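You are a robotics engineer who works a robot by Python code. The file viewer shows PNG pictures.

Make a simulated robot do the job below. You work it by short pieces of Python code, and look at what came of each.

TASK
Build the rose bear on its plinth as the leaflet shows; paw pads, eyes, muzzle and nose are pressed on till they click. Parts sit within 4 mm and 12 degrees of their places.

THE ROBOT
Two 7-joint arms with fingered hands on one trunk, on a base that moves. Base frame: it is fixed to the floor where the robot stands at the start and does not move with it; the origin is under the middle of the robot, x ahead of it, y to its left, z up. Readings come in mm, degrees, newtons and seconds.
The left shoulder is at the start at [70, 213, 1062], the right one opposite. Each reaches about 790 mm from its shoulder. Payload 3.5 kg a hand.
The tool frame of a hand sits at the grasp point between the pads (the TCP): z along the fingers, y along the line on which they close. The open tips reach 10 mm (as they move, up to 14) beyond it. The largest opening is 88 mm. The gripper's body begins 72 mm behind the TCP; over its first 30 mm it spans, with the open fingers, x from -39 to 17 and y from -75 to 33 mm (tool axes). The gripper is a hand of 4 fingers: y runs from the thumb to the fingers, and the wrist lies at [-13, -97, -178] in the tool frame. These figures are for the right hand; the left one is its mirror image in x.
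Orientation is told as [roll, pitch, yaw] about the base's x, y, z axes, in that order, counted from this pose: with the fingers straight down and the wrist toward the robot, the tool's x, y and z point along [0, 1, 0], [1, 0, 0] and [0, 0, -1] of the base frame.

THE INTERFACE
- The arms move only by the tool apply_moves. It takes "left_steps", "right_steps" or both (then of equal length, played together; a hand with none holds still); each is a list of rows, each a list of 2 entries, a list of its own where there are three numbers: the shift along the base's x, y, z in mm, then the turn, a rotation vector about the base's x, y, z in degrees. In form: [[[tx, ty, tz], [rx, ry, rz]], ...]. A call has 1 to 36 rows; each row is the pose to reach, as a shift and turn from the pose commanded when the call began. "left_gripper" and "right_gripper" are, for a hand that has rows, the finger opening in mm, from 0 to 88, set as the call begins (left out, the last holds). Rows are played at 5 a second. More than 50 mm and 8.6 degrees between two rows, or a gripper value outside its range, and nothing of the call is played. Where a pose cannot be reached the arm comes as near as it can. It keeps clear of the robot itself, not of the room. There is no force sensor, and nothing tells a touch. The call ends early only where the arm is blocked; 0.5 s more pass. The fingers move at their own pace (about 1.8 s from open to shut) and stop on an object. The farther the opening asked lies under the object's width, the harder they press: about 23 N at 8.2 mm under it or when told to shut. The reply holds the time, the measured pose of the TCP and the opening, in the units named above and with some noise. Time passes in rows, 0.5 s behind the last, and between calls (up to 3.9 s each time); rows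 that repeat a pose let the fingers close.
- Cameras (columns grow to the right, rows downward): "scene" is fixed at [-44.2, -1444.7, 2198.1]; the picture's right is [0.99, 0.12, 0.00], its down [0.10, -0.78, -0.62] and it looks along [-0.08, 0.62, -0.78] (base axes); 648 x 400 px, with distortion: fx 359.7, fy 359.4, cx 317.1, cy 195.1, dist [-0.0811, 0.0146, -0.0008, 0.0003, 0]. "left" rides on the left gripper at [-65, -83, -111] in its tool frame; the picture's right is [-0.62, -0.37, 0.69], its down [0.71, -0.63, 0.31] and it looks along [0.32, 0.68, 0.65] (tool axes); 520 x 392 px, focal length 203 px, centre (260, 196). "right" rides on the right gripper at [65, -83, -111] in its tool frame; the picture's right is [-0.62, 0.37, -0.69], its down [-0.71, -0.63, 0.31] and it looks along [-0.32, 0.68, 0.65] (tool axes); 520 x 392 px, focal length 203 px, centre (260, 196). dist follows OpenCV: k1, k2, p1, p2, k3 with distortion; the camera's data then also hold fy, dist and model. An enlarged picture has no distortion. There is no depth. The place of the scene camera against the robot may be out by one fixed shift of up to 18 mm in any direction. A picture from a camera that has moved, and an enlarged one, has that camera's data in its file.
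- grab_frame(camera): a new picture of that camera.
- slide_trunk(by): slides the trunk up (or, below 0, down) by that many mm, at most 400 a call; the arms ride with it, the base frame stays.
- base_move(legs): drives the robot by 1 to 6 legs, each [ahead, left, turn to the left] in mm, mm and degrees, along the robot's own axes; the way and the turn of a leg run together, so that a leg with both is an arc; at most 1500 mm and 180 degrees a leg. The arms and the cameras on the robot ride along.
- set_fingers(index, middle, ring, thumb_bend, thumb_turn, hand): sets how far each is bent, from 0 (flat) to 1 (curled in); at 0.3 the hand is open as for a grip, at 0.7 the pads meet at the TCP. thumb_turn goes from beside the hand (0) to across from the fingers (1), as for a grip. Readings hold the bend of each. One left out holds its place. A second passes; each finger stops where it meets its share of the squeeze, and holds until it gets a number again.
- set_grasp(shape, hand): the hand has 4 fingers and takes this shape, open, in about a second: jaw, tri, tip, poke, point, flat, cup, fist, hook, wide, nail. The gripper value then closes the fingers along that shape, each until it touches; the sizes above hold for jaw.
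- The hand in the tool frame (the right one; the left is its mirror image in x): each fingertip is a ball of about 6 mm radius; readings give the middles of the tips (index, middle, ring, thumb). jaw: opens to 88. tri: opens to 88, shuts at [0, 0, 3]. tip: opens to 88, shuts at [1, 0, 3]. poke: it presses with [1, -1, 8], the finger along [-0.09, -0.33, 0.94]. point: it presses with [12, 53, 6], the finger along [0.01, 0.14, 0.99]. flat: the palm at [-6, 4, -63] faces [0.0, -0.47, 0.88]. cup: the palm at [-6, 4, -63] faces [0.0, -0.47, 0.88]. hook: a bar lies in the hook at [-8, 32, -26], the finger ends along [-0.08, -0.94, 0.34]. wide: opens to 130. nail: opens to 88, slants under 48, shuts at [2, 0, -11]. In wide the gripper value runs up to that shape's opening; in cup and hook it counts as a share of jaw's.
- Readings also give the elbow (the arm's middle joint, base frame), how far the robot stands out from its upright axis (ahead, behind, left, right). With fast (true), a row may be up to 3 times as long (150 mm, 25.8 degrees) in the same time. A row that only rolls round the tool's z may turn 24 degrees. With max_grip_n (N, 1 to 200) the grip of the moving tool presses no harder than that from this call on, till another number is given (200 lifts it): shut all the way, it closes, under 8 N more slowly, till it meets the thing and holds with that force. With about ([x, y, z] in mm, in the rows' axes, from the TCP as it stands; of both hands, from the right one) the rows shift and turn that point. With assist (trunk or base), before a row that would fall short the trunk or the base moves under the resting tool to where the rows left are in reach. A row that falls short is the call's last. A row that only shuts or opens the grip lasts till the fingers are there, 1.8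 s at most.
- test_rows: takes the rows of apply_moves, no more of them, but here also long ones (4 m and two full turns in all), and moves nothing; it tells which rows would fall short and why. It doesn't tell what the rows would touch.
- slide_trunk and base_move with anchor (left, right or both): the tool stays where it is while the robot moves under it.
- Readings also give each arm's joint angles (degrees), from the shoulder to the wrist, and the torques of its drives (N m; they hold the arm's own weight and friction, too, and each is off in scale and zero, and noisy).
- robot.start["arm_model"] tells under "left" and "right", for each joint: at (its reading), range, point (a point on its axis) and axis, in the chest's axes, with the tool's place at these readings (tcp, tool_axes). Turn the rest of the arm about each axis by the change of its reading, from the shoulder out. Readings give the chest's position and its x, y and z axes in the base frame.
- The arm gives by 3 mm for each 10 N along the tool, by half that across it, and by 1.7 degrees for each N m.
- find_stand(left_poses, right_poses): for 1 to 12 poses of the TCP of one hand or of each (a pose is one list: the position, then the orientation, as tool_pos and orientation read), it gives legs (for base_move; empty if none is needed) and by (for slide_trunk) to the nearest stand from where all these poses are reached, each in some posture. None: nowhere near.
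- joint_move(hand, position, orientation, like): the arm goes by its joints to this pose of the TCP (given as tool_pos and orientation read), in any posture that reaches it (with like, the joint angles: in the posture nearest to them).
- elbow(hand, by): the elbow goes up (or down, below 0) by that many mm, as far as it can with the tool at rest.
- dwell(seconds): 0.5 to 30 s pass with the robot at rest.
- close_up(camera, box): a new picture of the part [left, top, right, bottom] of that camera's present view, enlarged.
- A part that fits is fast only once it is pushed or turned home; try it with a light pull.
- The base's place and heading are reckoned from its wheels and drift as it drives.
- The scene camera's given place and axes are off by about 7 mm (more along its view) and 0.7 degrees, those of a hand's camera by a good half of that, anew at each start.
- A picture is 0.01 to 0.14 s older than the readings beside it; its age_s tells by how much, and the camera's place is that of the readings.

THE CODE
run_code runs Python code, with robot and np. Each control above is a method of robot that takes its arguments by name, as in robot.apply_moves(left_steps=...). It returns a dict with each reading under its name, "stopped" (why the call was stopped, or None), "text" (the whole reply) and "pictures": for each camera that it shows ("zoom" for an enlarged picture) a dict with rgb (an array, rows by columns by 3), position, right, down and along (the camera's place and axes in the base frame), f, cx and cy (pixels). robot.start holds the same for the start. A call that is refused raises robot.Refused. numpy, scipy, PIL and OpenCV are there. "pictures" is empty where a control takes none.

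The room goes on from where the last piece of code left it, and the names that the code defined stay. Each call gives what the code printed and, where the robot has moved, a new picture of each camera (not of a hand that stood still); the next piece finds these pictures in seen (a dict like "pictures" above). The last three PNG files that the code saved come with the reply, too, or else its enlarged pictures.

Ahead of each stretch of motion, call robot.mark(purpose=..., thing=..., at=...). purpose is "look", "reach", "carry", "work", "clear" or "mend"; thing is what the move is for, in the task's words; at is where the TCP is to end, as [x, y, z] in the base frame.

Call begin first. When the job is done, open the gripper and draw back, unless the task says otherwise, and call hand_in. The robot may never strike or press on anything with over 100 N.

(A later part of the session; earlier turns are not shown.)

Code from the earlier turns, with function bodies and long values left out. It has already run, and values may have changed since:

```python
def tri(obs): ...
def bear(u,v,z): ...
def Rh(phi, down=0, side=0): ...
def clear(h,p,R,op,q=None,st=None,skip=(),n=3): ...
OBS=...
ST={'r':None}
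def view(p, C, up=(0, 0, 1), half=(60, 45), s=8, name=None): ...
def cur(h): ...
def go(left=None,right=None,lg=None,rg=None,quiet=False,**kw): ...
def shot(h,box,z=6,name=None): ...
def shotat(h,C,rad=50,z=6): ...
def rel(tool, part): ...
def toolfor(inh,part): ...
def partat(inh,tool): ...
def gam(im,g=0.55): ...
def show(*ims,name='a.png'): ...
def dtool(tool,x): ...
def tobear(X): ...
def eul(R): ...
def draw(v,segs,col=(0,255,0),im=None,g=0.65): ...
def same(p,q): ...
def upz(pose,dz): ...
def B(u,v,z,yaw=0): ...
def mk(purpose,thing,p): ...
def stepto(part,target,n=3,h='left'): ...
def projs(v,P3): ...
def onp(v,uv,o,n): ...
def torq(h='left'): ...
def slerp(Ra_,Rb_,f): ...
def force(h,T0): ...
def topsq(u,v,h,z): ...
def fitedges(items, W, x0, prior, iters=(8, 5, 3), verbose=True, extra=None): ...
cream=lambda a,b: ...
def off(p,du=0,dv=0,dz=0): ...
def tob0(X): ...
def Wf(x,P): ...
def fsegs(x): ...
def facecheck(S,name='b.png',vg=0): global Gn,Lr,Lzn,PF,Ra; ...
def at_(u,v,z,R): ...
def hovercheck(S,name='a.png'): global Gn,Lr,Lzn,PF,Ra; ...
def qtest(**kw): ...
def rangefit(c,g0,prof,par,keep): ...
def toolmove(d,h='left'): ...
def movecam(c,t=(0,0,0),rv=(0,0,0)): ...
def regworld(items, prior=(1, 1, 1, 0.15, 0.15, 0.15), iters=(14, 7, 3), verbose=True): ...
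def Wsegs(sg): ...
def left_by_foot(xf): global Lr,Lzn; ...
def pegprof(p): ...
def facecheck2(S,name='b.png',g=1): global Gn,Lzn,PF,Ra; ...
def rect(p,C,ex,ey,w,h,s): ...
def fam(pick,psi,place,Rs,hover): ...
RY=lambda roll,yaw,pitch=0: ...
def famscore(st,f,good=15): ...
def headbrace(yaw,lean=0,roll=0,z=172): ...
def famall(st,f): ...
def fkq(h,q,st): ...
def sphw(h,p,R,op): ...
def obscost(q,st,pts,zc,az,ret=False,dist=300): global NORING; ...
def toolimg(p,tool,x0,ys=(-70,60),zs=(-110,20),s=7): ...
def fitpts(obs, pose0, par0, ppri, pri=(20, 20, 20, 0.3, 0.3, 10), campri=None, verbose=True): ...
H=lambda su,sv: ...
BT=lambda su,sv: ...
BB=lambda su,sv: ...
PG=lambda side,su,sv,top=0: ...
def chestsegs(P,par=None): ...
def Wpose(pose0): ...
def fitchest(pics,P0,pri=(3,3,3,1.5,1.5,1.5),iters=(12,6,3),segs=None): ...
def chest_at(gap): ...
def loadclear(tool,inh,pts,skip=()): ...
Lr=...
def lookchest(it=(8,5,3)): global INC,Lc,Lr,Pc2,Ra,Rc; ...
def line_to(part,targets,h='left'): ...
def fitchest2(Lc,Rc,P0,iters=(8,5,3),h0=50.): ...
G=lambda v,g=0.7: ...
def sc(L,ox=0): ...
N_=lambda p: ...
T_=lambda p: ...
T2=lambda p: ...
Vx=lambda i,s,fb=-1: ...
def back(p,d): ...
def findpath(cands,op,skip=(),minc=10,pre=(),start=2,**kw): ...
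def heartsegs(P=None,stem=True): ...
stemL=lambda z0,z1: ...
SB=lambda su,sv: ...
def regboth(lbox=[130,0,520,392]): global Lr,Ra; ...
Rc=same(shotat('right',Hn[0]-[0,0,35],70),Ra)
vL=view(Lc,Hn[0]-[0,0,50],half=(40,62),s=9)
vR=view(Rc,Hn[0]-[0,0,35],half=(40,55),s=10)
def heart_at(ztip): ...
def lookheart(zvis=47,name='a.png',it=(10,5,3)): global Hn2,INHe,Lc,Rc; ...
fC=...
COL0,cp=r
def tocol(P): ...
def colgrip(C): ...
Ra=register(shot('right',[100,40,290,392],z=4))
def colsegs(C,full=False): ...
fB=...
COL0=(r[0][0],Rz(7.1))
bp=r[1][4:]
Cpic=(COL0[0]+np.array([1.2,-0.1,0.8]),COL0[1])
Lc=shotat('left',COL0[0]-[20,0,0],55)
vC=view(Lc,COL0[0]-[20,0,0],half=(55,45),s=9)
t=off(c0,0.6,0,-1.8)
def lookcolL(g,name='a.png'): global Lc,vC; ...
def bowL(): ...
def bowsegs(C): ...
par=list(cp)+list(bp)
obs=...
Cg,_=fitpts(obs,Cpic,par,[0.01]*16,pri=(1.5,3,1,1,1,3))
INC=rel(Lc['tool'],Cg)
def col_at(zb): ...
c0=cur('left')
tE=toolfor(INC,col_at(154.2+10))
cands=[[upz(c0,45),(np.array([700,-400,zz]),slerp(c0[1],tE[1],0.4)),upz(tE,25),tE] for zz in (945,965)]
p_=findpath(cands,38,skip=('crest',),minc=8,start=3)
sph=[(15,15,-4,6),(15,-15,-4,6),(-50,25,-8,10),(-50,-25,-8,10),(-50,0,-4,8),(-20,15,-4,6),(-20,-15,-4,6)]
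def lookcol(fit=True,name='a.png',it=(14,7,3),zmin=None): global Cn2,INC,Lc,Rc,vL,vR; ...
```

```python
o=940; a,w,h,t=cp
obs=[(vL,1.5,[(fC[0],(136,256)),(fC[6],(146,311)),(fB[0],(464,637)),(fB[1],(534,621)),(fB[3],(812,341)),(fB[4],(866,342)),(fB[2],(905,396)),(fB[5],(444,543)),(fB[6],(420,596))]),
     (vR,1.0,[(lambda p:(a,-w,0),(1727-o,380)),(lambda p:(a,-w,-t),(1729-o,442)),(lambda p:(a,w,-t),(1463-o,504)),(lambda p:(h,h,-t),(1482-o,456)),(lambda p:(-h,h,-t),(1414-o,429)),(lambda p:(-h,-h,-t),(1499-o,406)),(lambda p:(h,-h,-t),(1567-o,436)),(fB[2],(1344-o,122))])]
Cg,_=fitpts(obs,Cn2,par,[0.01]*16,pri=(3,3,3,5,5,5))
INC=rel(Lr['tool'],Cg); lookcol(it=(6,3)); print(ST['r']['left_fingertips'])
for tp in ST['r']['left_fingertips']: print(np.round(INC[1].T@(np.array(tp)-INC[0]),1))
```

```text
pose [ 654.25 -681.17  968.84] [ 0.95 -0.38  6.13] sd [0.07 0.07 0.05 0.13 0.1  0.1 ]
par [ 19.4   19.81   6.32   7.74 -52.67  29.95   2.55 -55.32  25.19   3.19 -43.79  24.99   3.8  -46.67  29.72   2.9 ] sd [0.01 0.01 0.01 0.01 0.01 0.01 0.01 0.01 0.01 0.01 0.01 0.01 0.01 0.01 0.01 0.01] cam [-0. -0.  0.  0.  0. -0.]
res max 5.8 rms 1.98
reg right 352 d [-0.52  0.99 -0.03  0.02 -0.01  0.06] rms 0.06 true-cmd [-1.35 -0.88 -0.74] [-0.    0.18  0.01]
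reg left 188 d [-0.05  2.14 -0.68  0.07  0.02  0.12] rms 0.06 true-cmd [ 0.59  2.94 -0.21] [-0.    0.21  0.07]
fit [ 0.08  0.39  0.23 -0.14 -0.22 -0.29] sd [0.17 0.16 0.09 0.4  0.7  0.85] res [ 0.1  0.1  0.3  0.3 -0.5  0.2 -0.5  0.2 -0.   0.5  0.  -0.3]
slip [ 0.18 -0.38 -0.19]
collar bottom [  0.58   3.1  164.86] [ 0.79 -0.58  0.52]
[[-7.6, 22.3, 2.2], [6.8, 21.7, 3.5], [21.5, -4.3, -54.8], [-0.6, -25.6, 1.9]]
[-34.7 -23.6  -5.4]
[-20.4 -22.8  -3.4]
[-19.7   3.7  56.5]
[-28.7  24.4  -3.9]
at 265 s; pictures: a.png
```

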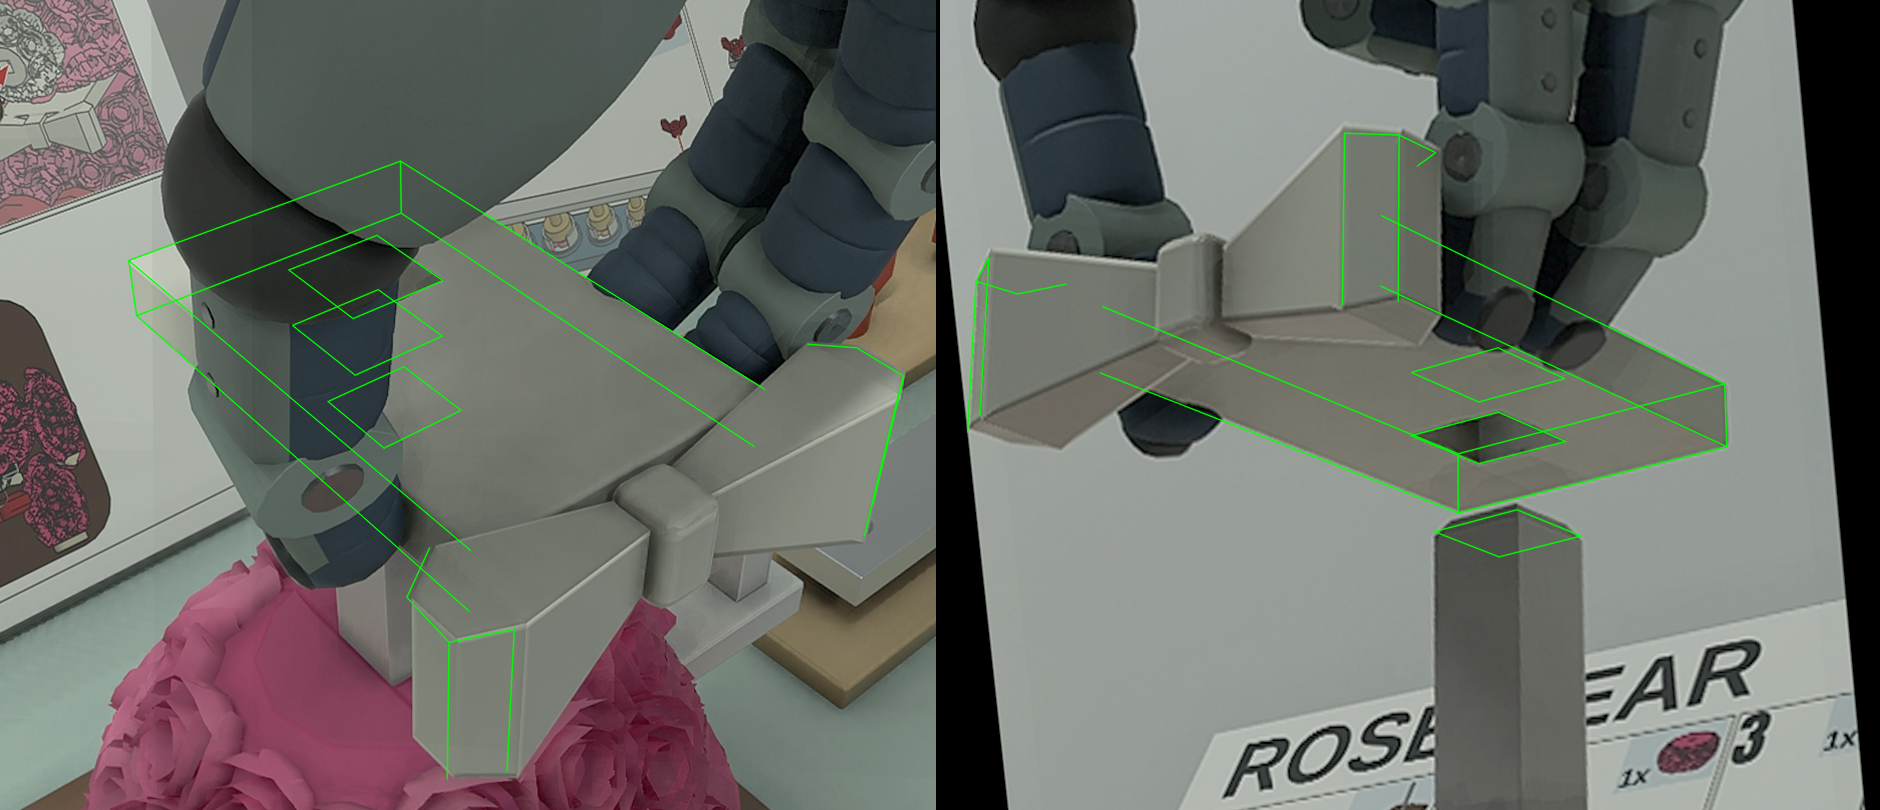

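```python
rows=stepto(Cn2,col_at(156.2),n=2); mk('carry','collar',rows[-1][0]); go(left=rows); lookcol(it=(8,4,3))
```

```text
t 265.6 left [ 626.88 -689.78  958.3 ] [13.3, 0.0, -84.1] err [ 1.32  0.73 -0.65] [0.42 0.04 0.03] open 34.5 q [129, -4, 18, 80, -8, -15, -49] chest 1139.9
reg right 339 d [-0.43  0.98 -0.09  0.03  0.    0.07] rms 0.05 true-cmd [-1.22 -0.77 -0.88] [0.01 0.2  0.02]
reg left 188 d [-0.51  2.2  -0.28  0.02  0.11  0.03] rms 0.07 true-cmd [ 0.14  2.88 -0.92] [0.38 0.21 0.06]
fit [ 0.13  0.   -0.03 -0.06  0.16 -0.17] sd [0.18 0.16 0.09 0.42 0.69 0.86] res [ 0.2 -0.   0.3  0.8 -0.5  0.2 -0.5  0.3  0.5  0.7  0.2 -0.3]
slip [0.12 0.01 0.06]
collar bottom [ -0.36   0.01 155.53] [ 0.33  0.13 -0.18]
at 266 s; pictures: scene, left, a.png
```

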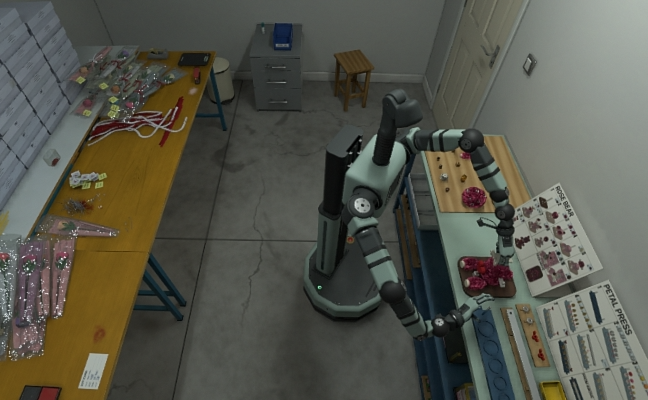

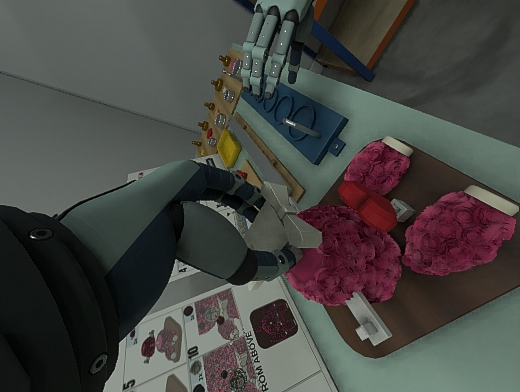

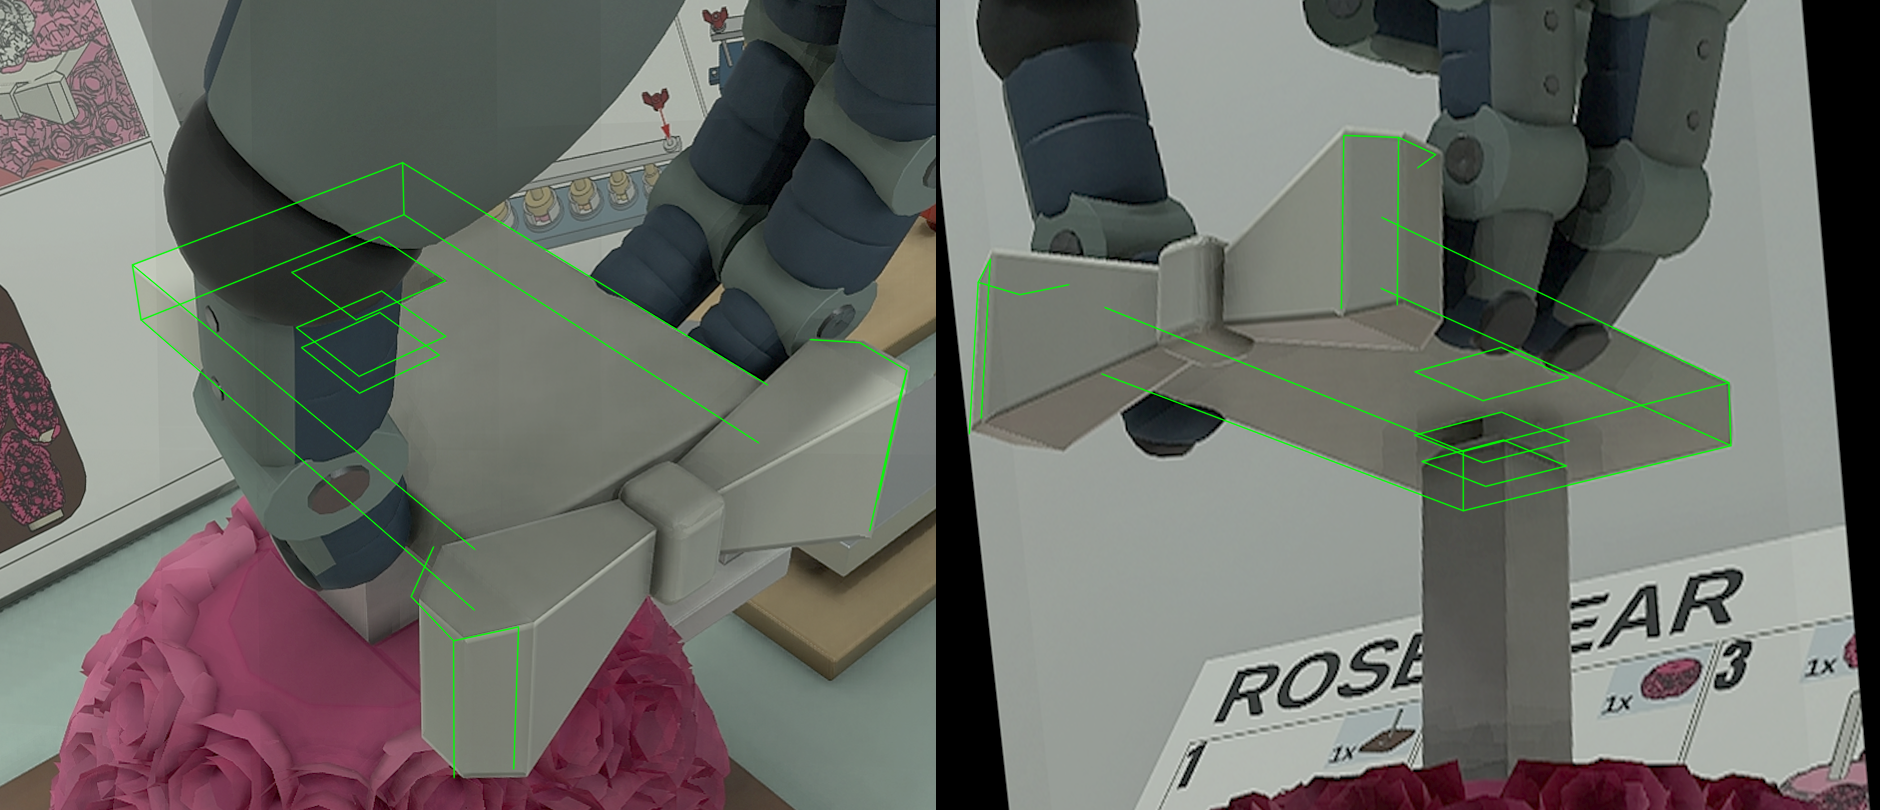

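```python
rows=line_to(Cn2,[col_at(z) for z in (153.5,150,145,138,130,122,117)]); T0=torq('left')
mk('carry','collar',rows[-1][0]); go(left=rows); print(force('left',T0)); lookcol(False)
```

```text
t 267.2 left [ 628.09 -690.27  919.9 ] [13.3, -0.4, -84.0] err [ 2.15  0.27 -0.49] [ 0.34  0.15 -0.05] open 34.2 q [124, -4, 17, 80, -9, -10, -50] chest 1139.9
[-1.9  2.3  1.8]
reg right 318 d [-0.53  0.98 -0.03  0.02 -0.    0.08] rms 0.06 true-cmd [-1.28 -0.82 -0.82] [0.   0.19 0.02]
reg left 138 d [-0.04  2.57 -0.79  0.03  0.1   0.03] rms 0.07 true-cmd [ 0.85  2.88 -1.4 ] [ 0.3  0.3 -0.1]
collar bottom [  0.71  -0.15 116.49] [-0.07  0.1  -0.17]
at 267 s; pictures: scene, left, a.png
```

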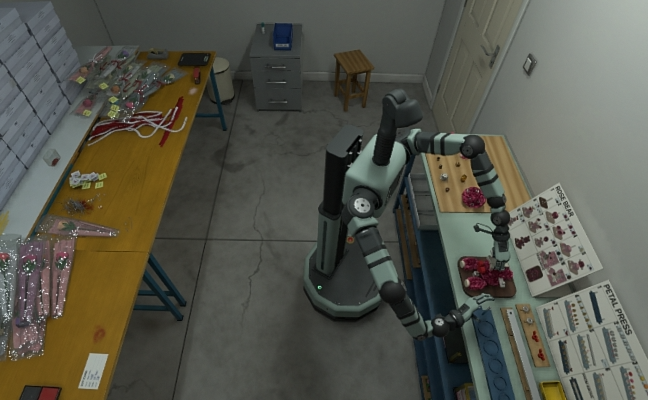

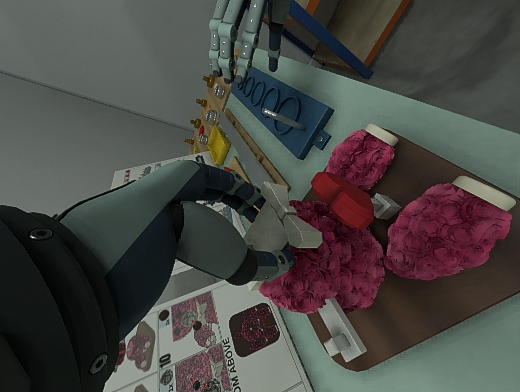

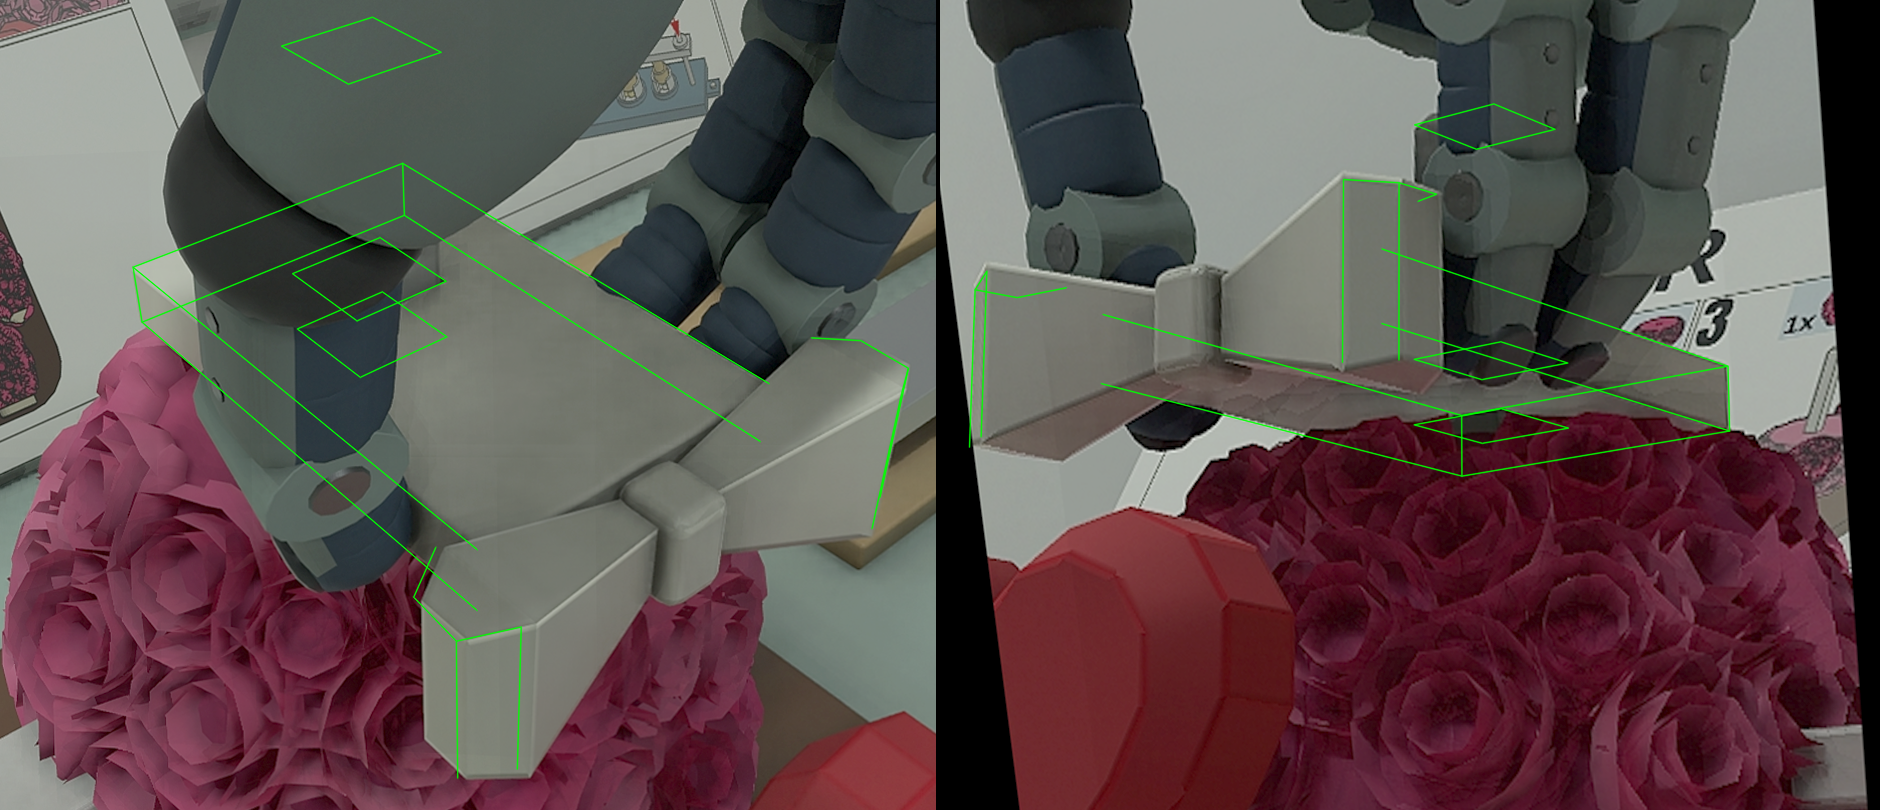

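```python
c0=cur('left'); rows=[off(c0,-0.4,0,-3),off(c0,-0.6,0,-5.3)]
mk('carry','collar',rows[-1][0]); go(left=rows); print(force('left',T0)); lookcol(it=(6,3))
```

```text
t 267.8 left [ 626.58 -689.68  915.9 ] [13.3, -0.7, -84.1] err [1.25 0.92 0.81] [ 0.04  0.12 -0.15] open 34.2 q [123, -4, 17, 80, -9, -10, -51] chest 1139.9
[-2.3  2.8 -1.2]
reg right 326 d [-0.48  0.93 -0.08  0.02 -0.01  0.07] rms 0.06 true-cmd [-1.28 -0.95 -0.75] [-0.    0.18  0.01]
reg left 138 d [-0.05  2.39 -0.36  0.12  0.08  0.06] rms 0.08 true-cmd [ 0.78  3.52 -0.15] [ 0.2   0.18 -0.11]
fit [ 0.39 -0.01  0.05  0.4  -0.07  0.01] sd [0.22 0.15 0.09 0.45 0.73 0.88] res [ 0.2 -0.4  0.2  0.   0.4  2.  -0.2 -1.1  0.7 -0.8 -0.2 -2.2]
slip [0.39 0.05 0.04]
collar bottom [  0.5    0.49 112.54] [ 0.22 -0.12 -0.16]
at 268 s; pictures: scene, left, a.png
```

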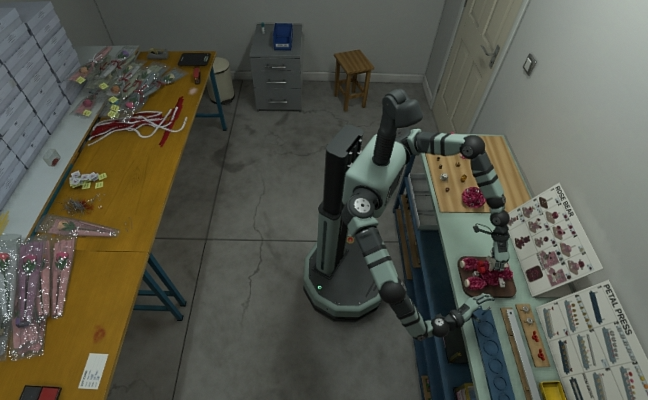

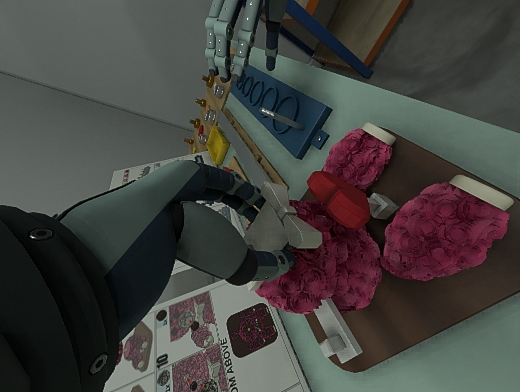

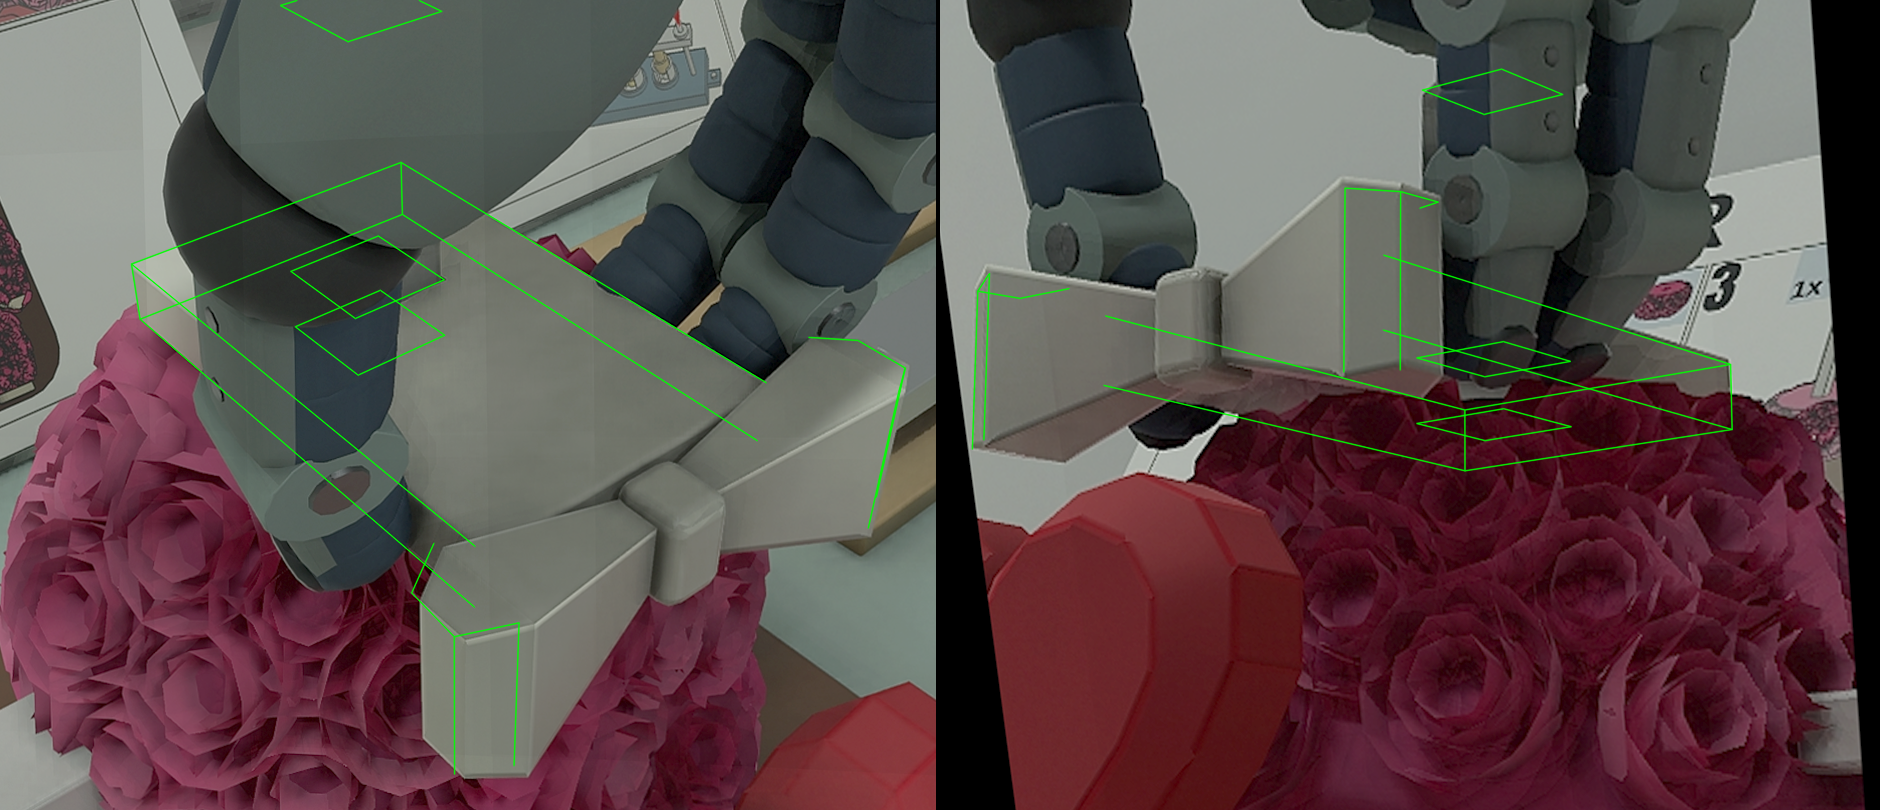

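```python
A2=np.array([652,37,803.]); A1=np.array([681,155,803.])
pics=[k for k,v in globals().items() if isinstance(v,dict) and 'rgb' in v and 'position' in v and 'f' in v]
for nm in pics:
    p=globals()[nm]
    try:
        uv=projs(p,[A2,A1]); Hh,Ww=p['rgb'].shape[:2]; d=np.linalg.norm(A2-np.array(p['position']))
        ok=[(0<u<Ww and 0<v<Hh and (A-np.array(p['position']))@np.array(p['along'])>0) for (u,v),A in zip(uv,(A2,A1))]
        if any(ok): print(nm,np.round(p['position']),round(d),ok,round(p['f']/d,2))
    except Exception as e: pass
Lf=[k for k in pics if 'leaf' in k.lower()]; print(Lf, len(pics))
Lw=same(shot('left',[100,260,330,392],z=6),Lr)
show(gam(Lw['rgb']) if callable(gam) else Lw['rgb'],name='b.png')
```

```text
p3 [  -44. -1445.  2198.] 2151 [np.True_, np.True_] 0.64
p [  -44. -1445.  2198.] 2151 [np.True_, np.True_] 0.64
c [ 899.   53. 1010.] 322 [np.False_, np.True_] 3.76
L0 [ 464.  -13. 1142.] 391 [np.True_, np.True_] 2.08
SC0 [  -44. -1445.  2198.] 2151 [np.True_, np.True_] 0.95
SC [  -19. -1432.  2183.] 2124 [np.True_, np.True_] 0.96
pm [  -19. -1432.  2183.] 2124 [np.True_, np.False_] 0.65
S1 [  -44. -1445.  2198.] 2151 [np.True_, np.True_] 0.94
P0 [ 464.  -13. 1142.] 391 [np.True_, np.True_] 0.52
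S3 [  -44. -1445.  2198.] 2151 [np.True_, np.True_] 0.92
S3c [  -27. -1437.  2185.] 2131 [np.True_, np.True_] 0.92
SC2 [  -27. -1437.  2185.] 2131 [np.True_, np.True_] 0.96
L0s [ 461.  -13. 1144.] 394 [np.True_, np.True_] 2.06
L0m [ 456.   -9. 1144.] 396 [np.True_, np.True_] 2.05
L21w [ 899.   53. 1010.] 322 [np.False_, np.True_] 3.76
L26w [535. -75. 988.] 246 [np.True_, np.True_] 4.12
L28w [534. -69. 936.] 207 [np.True_, np.True_] 4.9
S8 [  -44. -1445.  2198.] 2151 [np.True_, np.True_] 0.92
S8c [  -27. -1437.  2185.] 2131 [np.True_, np.True_] 0.92
v1 [ 413. -984.  834.] 1049 [np.True_, np.True_] 2.01
Lpre [391.  69. 919.] 288 [np.False_, np.True_] 2.11
Rh_ [ 412. -984.  834.] 1049 [np.True_, np.True_] 0.77
Rz_ [ 413. -984.  834.] 1049 [np.True_, np.True_] 1.15
vR2 [ 413. -984.  834.] 1049 [np.True_, np.True_] 8.88
Rb [ 413. -984.  834.] 1049 [np.True_, np.True_] 1.15
R0p [ 413. -984.  834.] 1049 [np.True_, np.True_] 0.77
Rn [ 413. -984.  834.] 1049 [np.True_, np.True_] 1.15
Rfull [ 413. -984.  834.] 1049 [np.True_, np.True_] 0.77
v0 [ 413. -984.  834.] 1049 [np.True_, np.True_] 2.01
Robs [ 413. -984.  834.] 1049 [np.True_, np.True_] 1.15
Lboard1 [401.  -1. 950.] 294 [np.True_, np.True_] 4.13
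Lboard2 [400.  -1. 920.] 280 [np.True_, np.True_] 4.33
S [  -44. -1445.  2198.] 2151 [np.True_, np.True_] 0.95
Sx [  -27. -1437.  2185.] 2131 [np.True_, np.True_] 0.96
LB3 [ 475.  -80. 1067.] 338 [np.True_, np.False_] 3.59
LB3r [ 475.  -82. 1067.] 339 [np.True_, np.False_] 3.57
SC4 [  -27. -1437.  2185.] 2131 [np.True_, np.True_] 0.96
LB4 [ 615. -105. 1066.] 302 [np.True_, np.True_] 3.36
vh5 [ 475.  -82. 1067.] 339 [np.True_, np.False_] 6.82
Lq [463.  37. 975.] 256 [np.True_, np.False_] 4.74
LB5 [437.  35. 982.] 279 [np.True_, np.False_] 3.62
LB6 [463.  36. 937.] 231 [np.True_, np.False_] 4.37
[] 202
at 268 s; pictures: b.png
```

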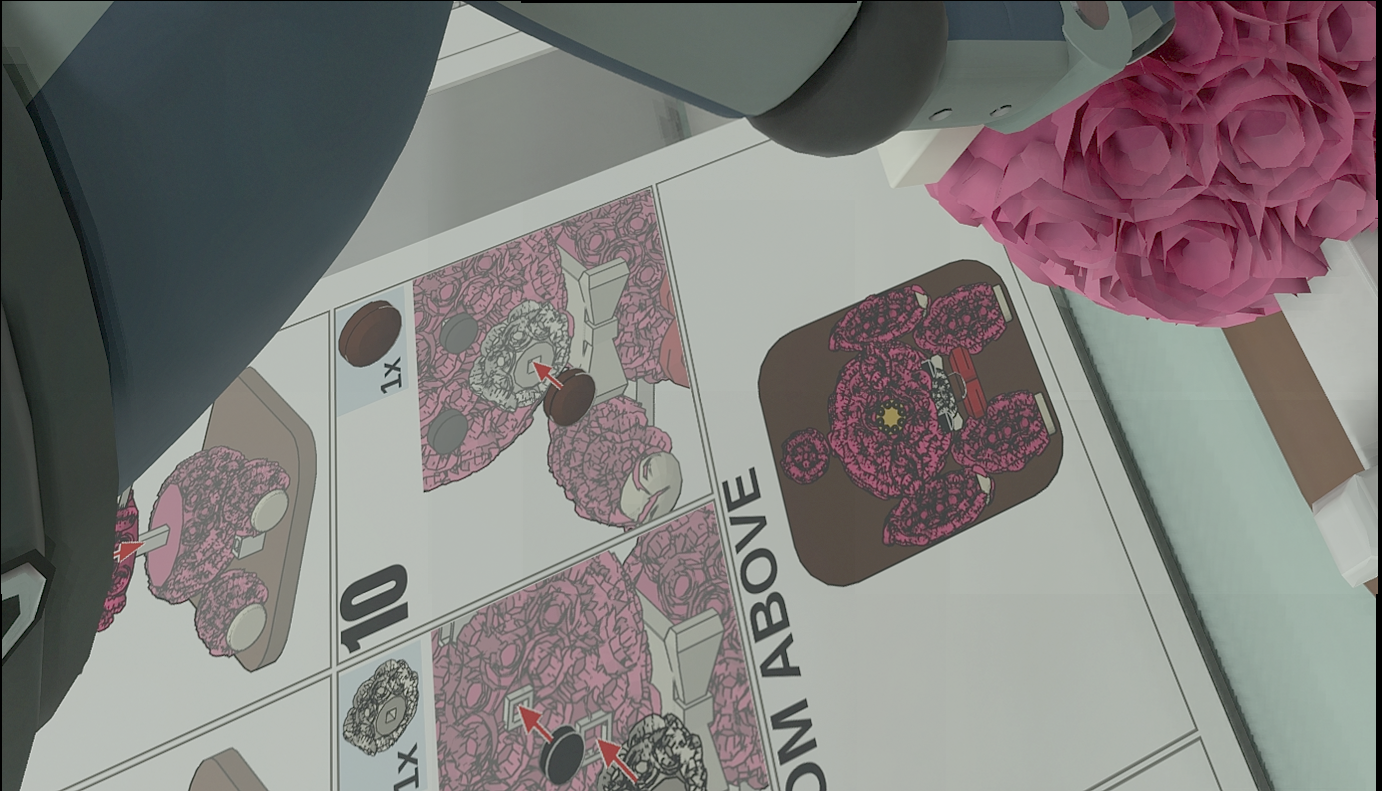

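```python
Lc0=np.array(OBS['leaflet'][1]); LR=OBS['leaflet'][3]; print(LR)
ex,ey,nz=LR[:,0],LR[:,1],LR[:,2]
Pab=onp(Lw,(900,420),Lc0,nz); print(Pab,LR.T@(Pab-Lc0))
im1=rect(Lw,Pab,ex,ey,75,75,10)
im1=im1['rgb'] if isinstance(im1,dict) else im1
v2=[view(globals()[nm],A2,half=(55,40),s=8) for nm in ['L28w','L0m','LB4','Lboard1']]
v1_=[view(globals()[nm],A1,half=(55,40),s=8) for nm in ['L28w','L0m','L21w','Lboard1']]
show(gam(im1),name='a.png')
show(np.vstack([np.hstack([G(v2[0]),G(v2[1])]),np.hstack([G(v2[2]),G(v2[3])])]),name='b.png')
show(np.vstack([np.hstack([G(v1_[0]),G(v1_[1])]),np.hstack([G(v1_[2]),G(v1_[3])])]),name='c.png')
```

```text
[[ 0.12 -0.49  0.87]
 [-0.99 -0.06  0.11]
 [ 0.   -0.87 -0.49]]
[ 837.53 -664.91  826.61] [-115.35  106.99   -0.  ]
at 268 s; pictures: a.png, b.png, c.png
```

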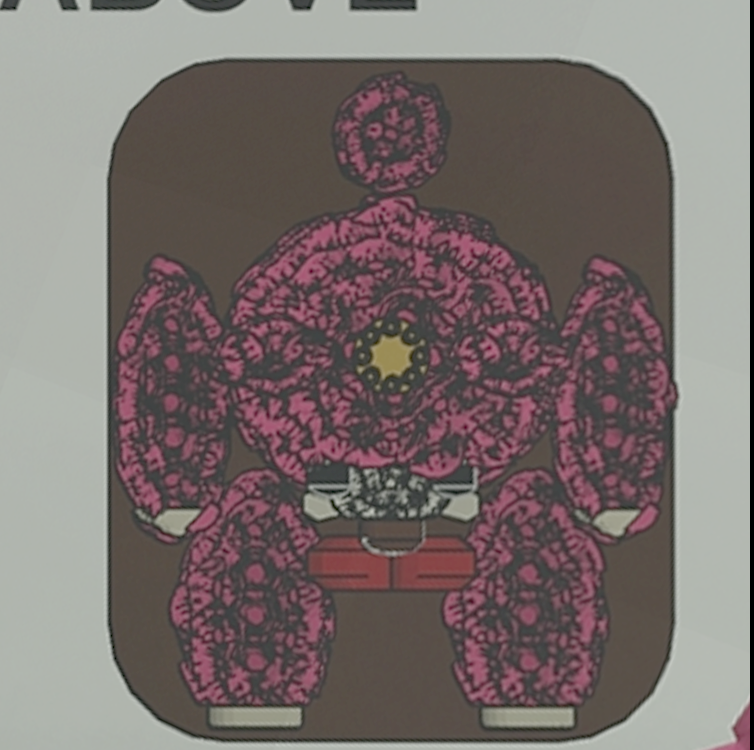

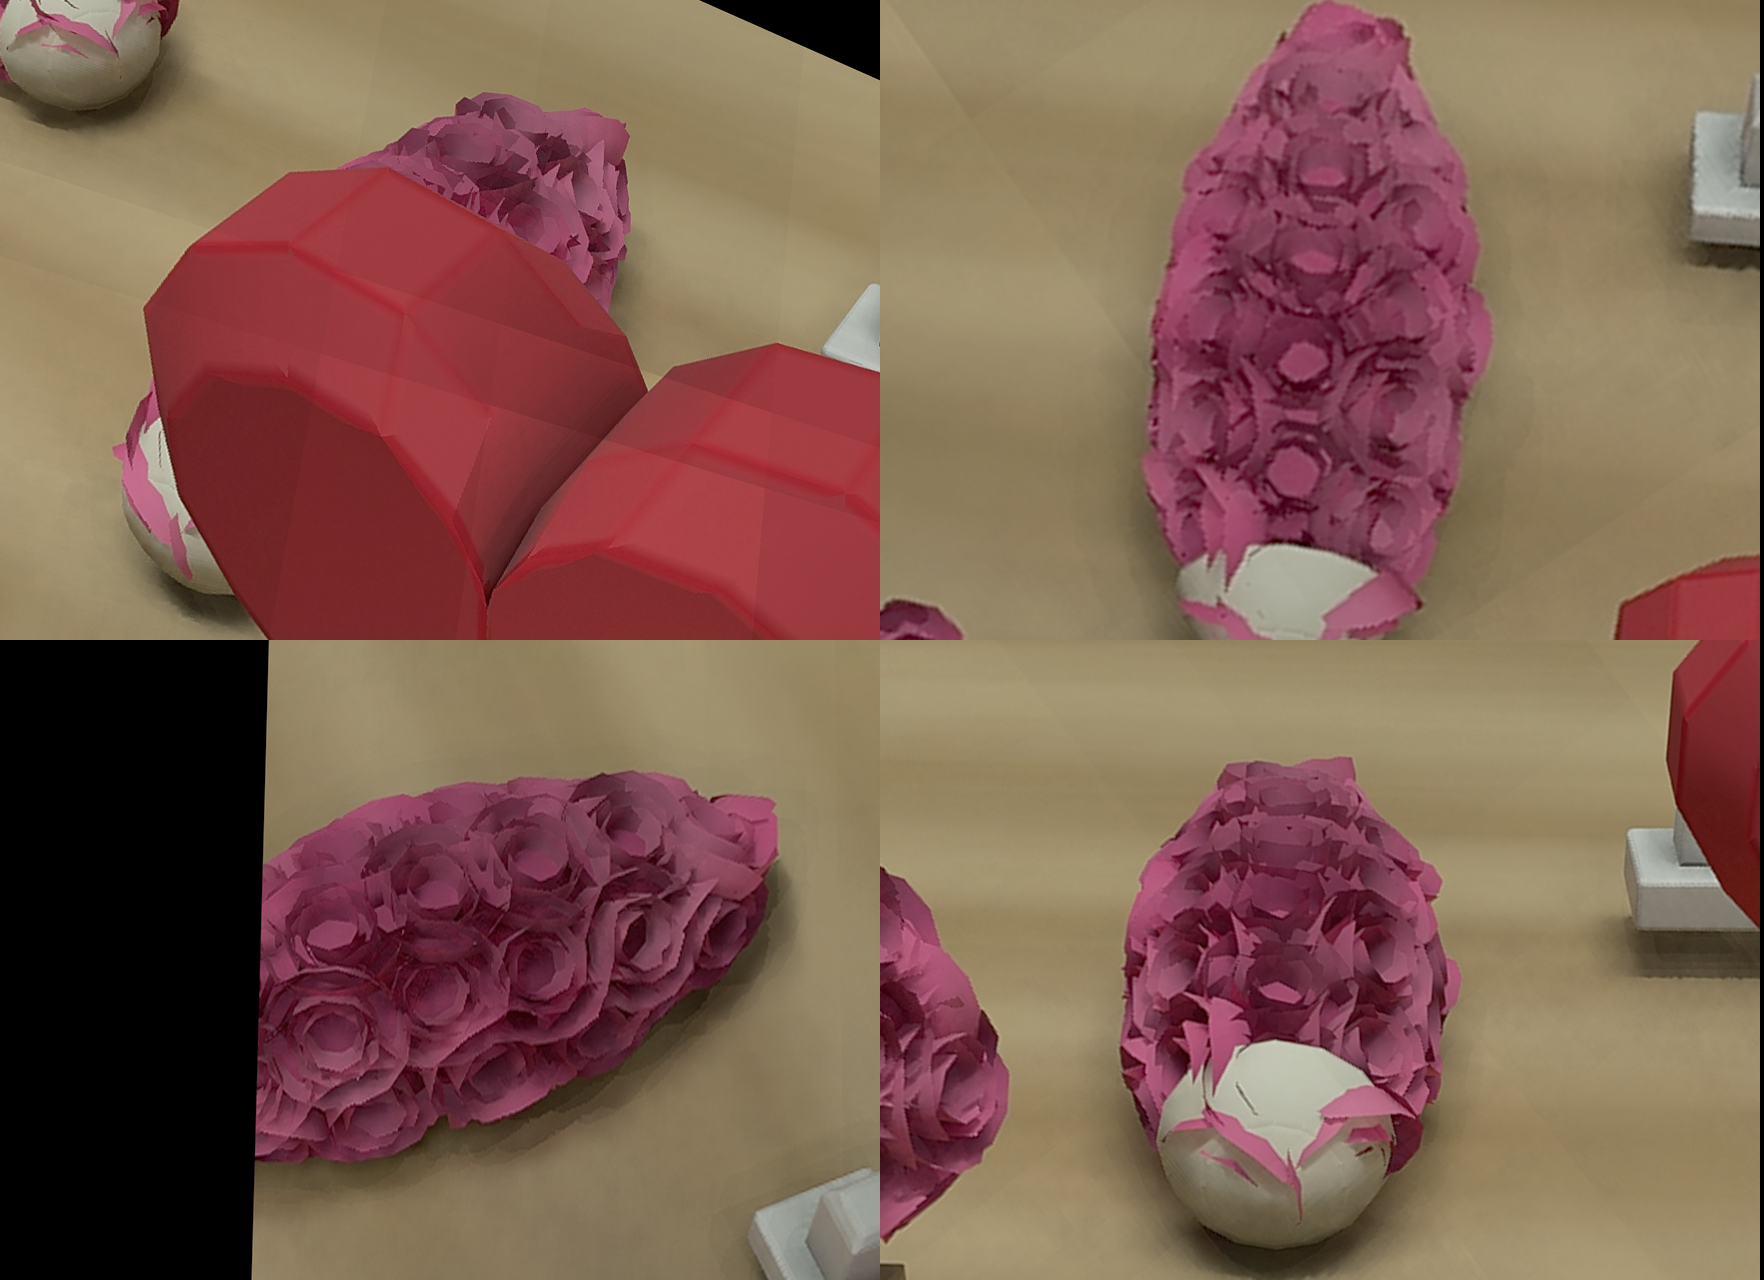

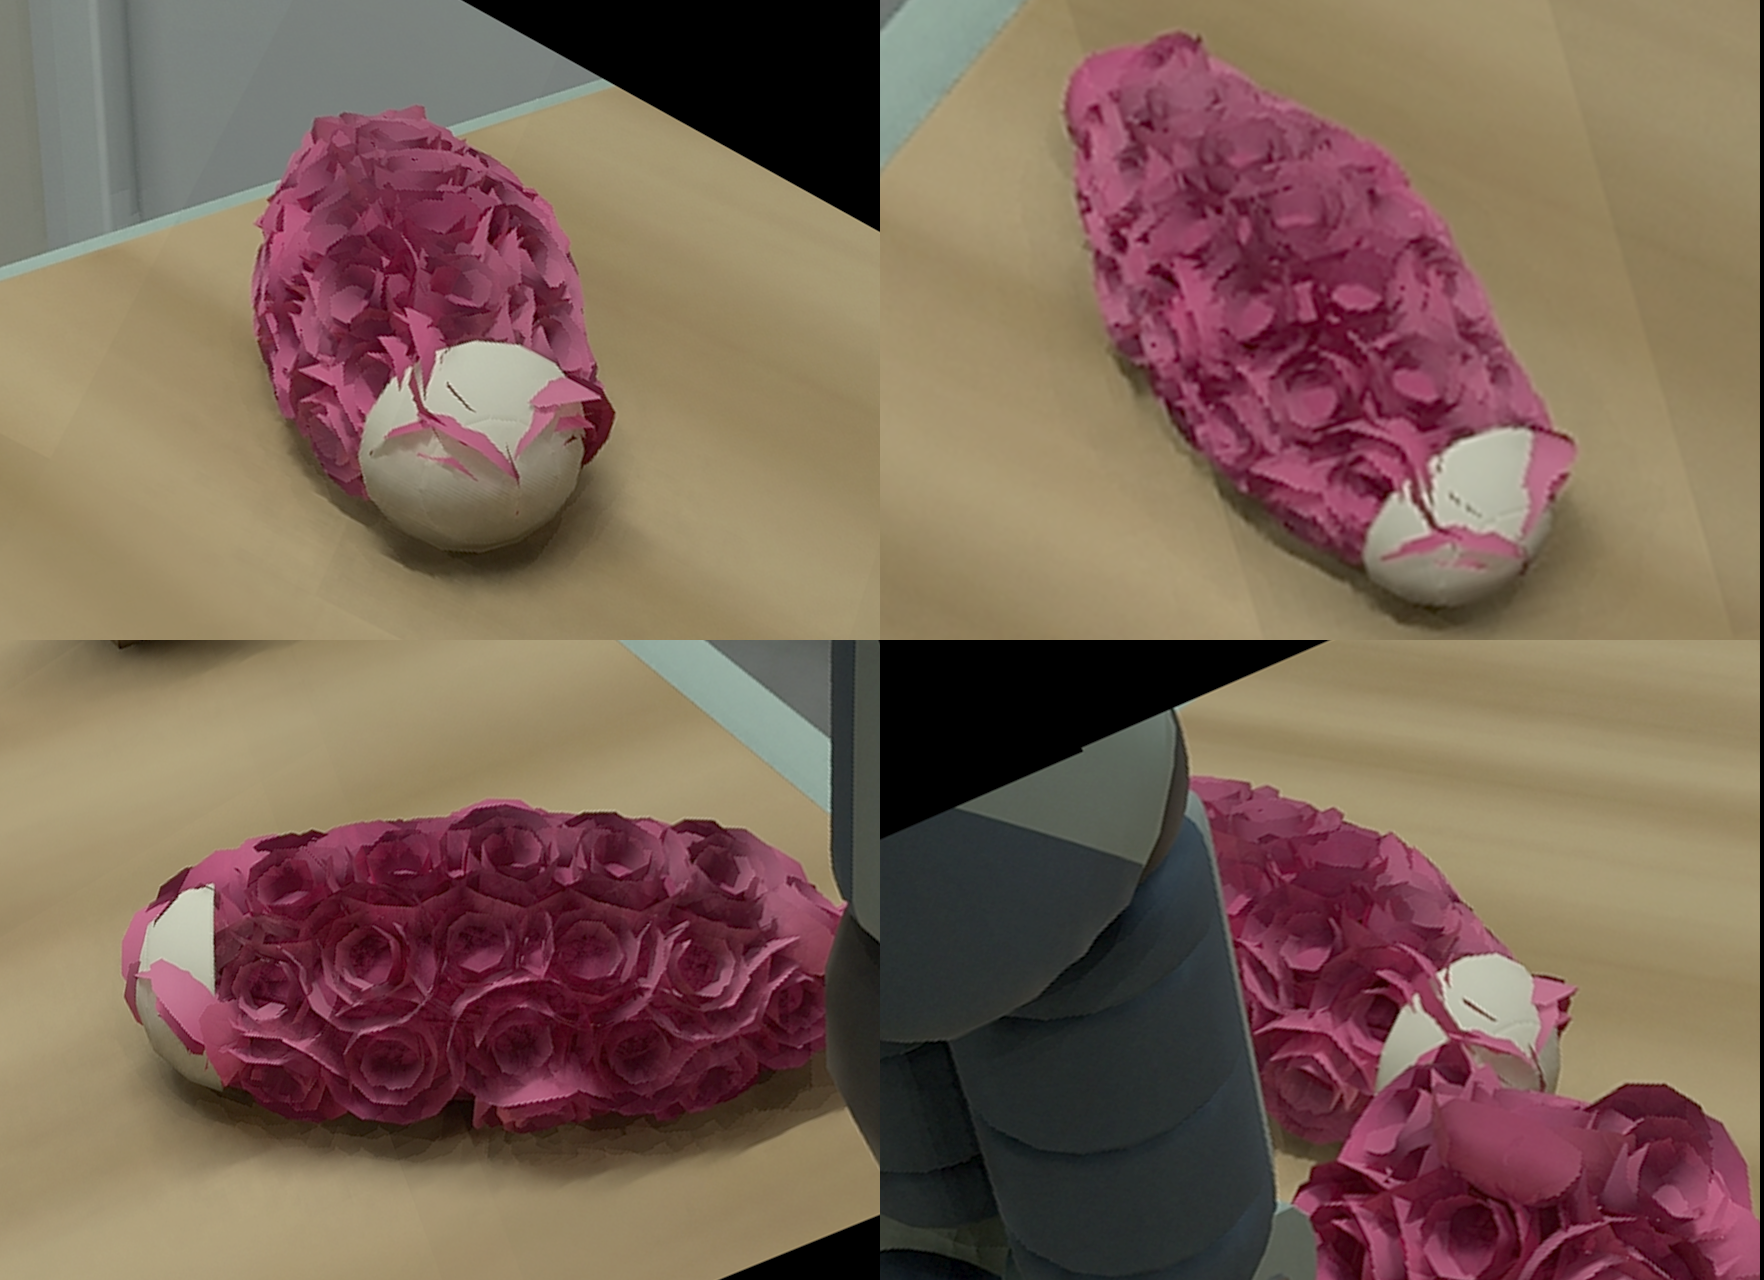

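```python
def T3(obs):
    r=tri(obs); return np.array(r[0] if isinstance(r,tuple) else r)
L0v=[(442,176),(433,262),(421,361),(416,474)]; L4v=[(617,198),(535,226),(437,253),(325,297)]
PA=[T3([(v2[1],a),(v2[2],b)]) for a,b in zip(L0v,L4v)]
print(np.round(PA,1)); print(tri([(v2[1],L0v[3]),(v2[2],L4v[3]),(v2[3],(401,353))]),tri([(v2[1],L0v[3]),(v2[2],L4v[3])]))
# paw dart tip, and paw top rear edge
print('dart',tri([(v2[3],(418,578)),(v1_[0],(0,0))]) if False else '')
print('arm1 dart',tri([(v1_[0],(516,486)),(v1_[1],(643,562))]), 'slit',tri([(v1_[0],(460,397)),(v1_[1],(585,505)),(v1_[3],(602,367))]))
print('arm1 roses',tri([(v1_[0],(462,297)),(v1_[1],(535,384))]))
for dn in (70,78):
  for u in (-15,-20,-25):
    for sv in (1,-1):
        g=(bear(u,sv*73.5,92.5+2.5),Rh(90,dn)); print(dn,u,sv,clear('left',*g,44,n=3))
```

```text
[[675.   43.8 805.6]
 [663.6  42.7 804.1]
 [650.1  41.4 803.8]
 [634.9  38.7 803.5]]
(array([634.12,  38.03, 807.24]), array([6.4, 5.1, 1.5])) (array([634.87,  38.67, 803.46]), array([5.7, 5.7]))
dart 
arm1 dart (array([663.55, 113.01, 805.3 ]), array([0.3, 0.3])) slit (array([661.87, 121.82, 812.29]), array([0.3, 1.4, 1.3]))
arm1 roses (array([669.6 , 132.94, 818.19]), array([0.1, 0.1]))
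70 -15 1 [(1.8, 'chest', 6), (10.8, 'bar', 0), (17.9, 'pegL', 6)]
70 -15 -1 [(2.0, 'chest', 18), (9.6, 'bar', 18), (17.9, 'pegR', 6)]
70 -20 1 [(2.7, 'chest', 6), (11.9, 'bar', 6), (18.7, 'pegL', 6)]
70 -20 -1 [(3.7, 'chest', 18), (12.2, 'bar', 18), (18.7, 'pegR', 6)]
70 -25 1 [(4.0, 'chest', 6), (13.3, 'bar', 6), (20.4, 'pegL', 6)]
70 -25 -1 [(5.8, 'chest', 18), (15.6, 'bar', 18), (20.4, 'pegR', 6)]
78 -15 1 [(1.2, 'chest', 6), (10.3, 'bar', 6), (17.8, 'pegL', 6)]
78 -15 -1 [(2.1, 'chest', 18), (9.7, 'bar', 18), (17.8, 'pegR', 6)]
78 -20 1 [(2.1, 'chest', 6), (10.6, 'bar', 6), (18.6, 'pegL', 6)]
78 -20 -1 [(3.8, 'chest', 18), (12.3, 'bar', 18), (18.6, 'pegR', 6)]
78 -25 1 [(3.4, 'chest', 6), (12.1, 'bar', 6), (20.4, 'pegL', 6)]
78 -25 -1 [(5.9, 'chest', 18), (15.8, 'bar', 18), (20.4, 'pegR', 6)]
at 268 s; pictures: none, as the robot has not moved
```

```python
for nm,v,L in [('L0m',v2[1],L0v),('LB4',v2[2],L4v),('Lb1',v2[3],[(401,353),(395,272)])]:
    print(nm,[np.round(onp(v,u,np.array([0,0,818.]),np.array([0,0,1.])),1).tolist() for u in L])
print([np.round(onp(v1_[1],u,np.array([0,0,818.]),np.array([0,0,1.])),1).tolist() for u in [(535,384),(477,297),(418,212),(360,150)]])
print([np.round(onp(v1_[2],u,np.array([0,0,818.]),np.array([0,0,1.])),1).tolist() for u in [(285,245),(392,222),(510,212),(610,218),(720,218)]])
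w2=[view(globals()[nm],A2+[-5,0,3],half=(55,50),s=8) for nm in ['L0m','L26w','Lboard2','LB4']]
show(np.vstack([np.hstack([G(w2[0]),G(w2[1])]),np.hstack([G(w2[2]),G(w2[3])])]),name='b.png')
```

```text
L0m [[663.4, 39.4, 818.0], [651.1, 37.7, 818.0], [637.4, 35.9, 818.0], [622.5, 32.9, 818.0]]
LB4 [[674.9, 39.9, 818.0], [664.2, 38.6, 818.0], [651.9, 37.9, 818.0], [637.5, 35.3, 818.0]]
Lb1 [[618.7, 36.2, 818.0], [636.7, 40.0, 818.0]]
[[669.8, 133.0, 818.0], [676.6, 146.3, 818.0], [683.3, 160.0, 818.0], [687.3, 171.9, 818.0]]
[[676.4, 136.6, 818.0], [677.8, 150.1, 818.0], [682.1, 163.9, 818.0], [688.4, 174.4, 818.0], [694.0, 186.5, 818.0]]
at 268 s; pictures: b.png
```

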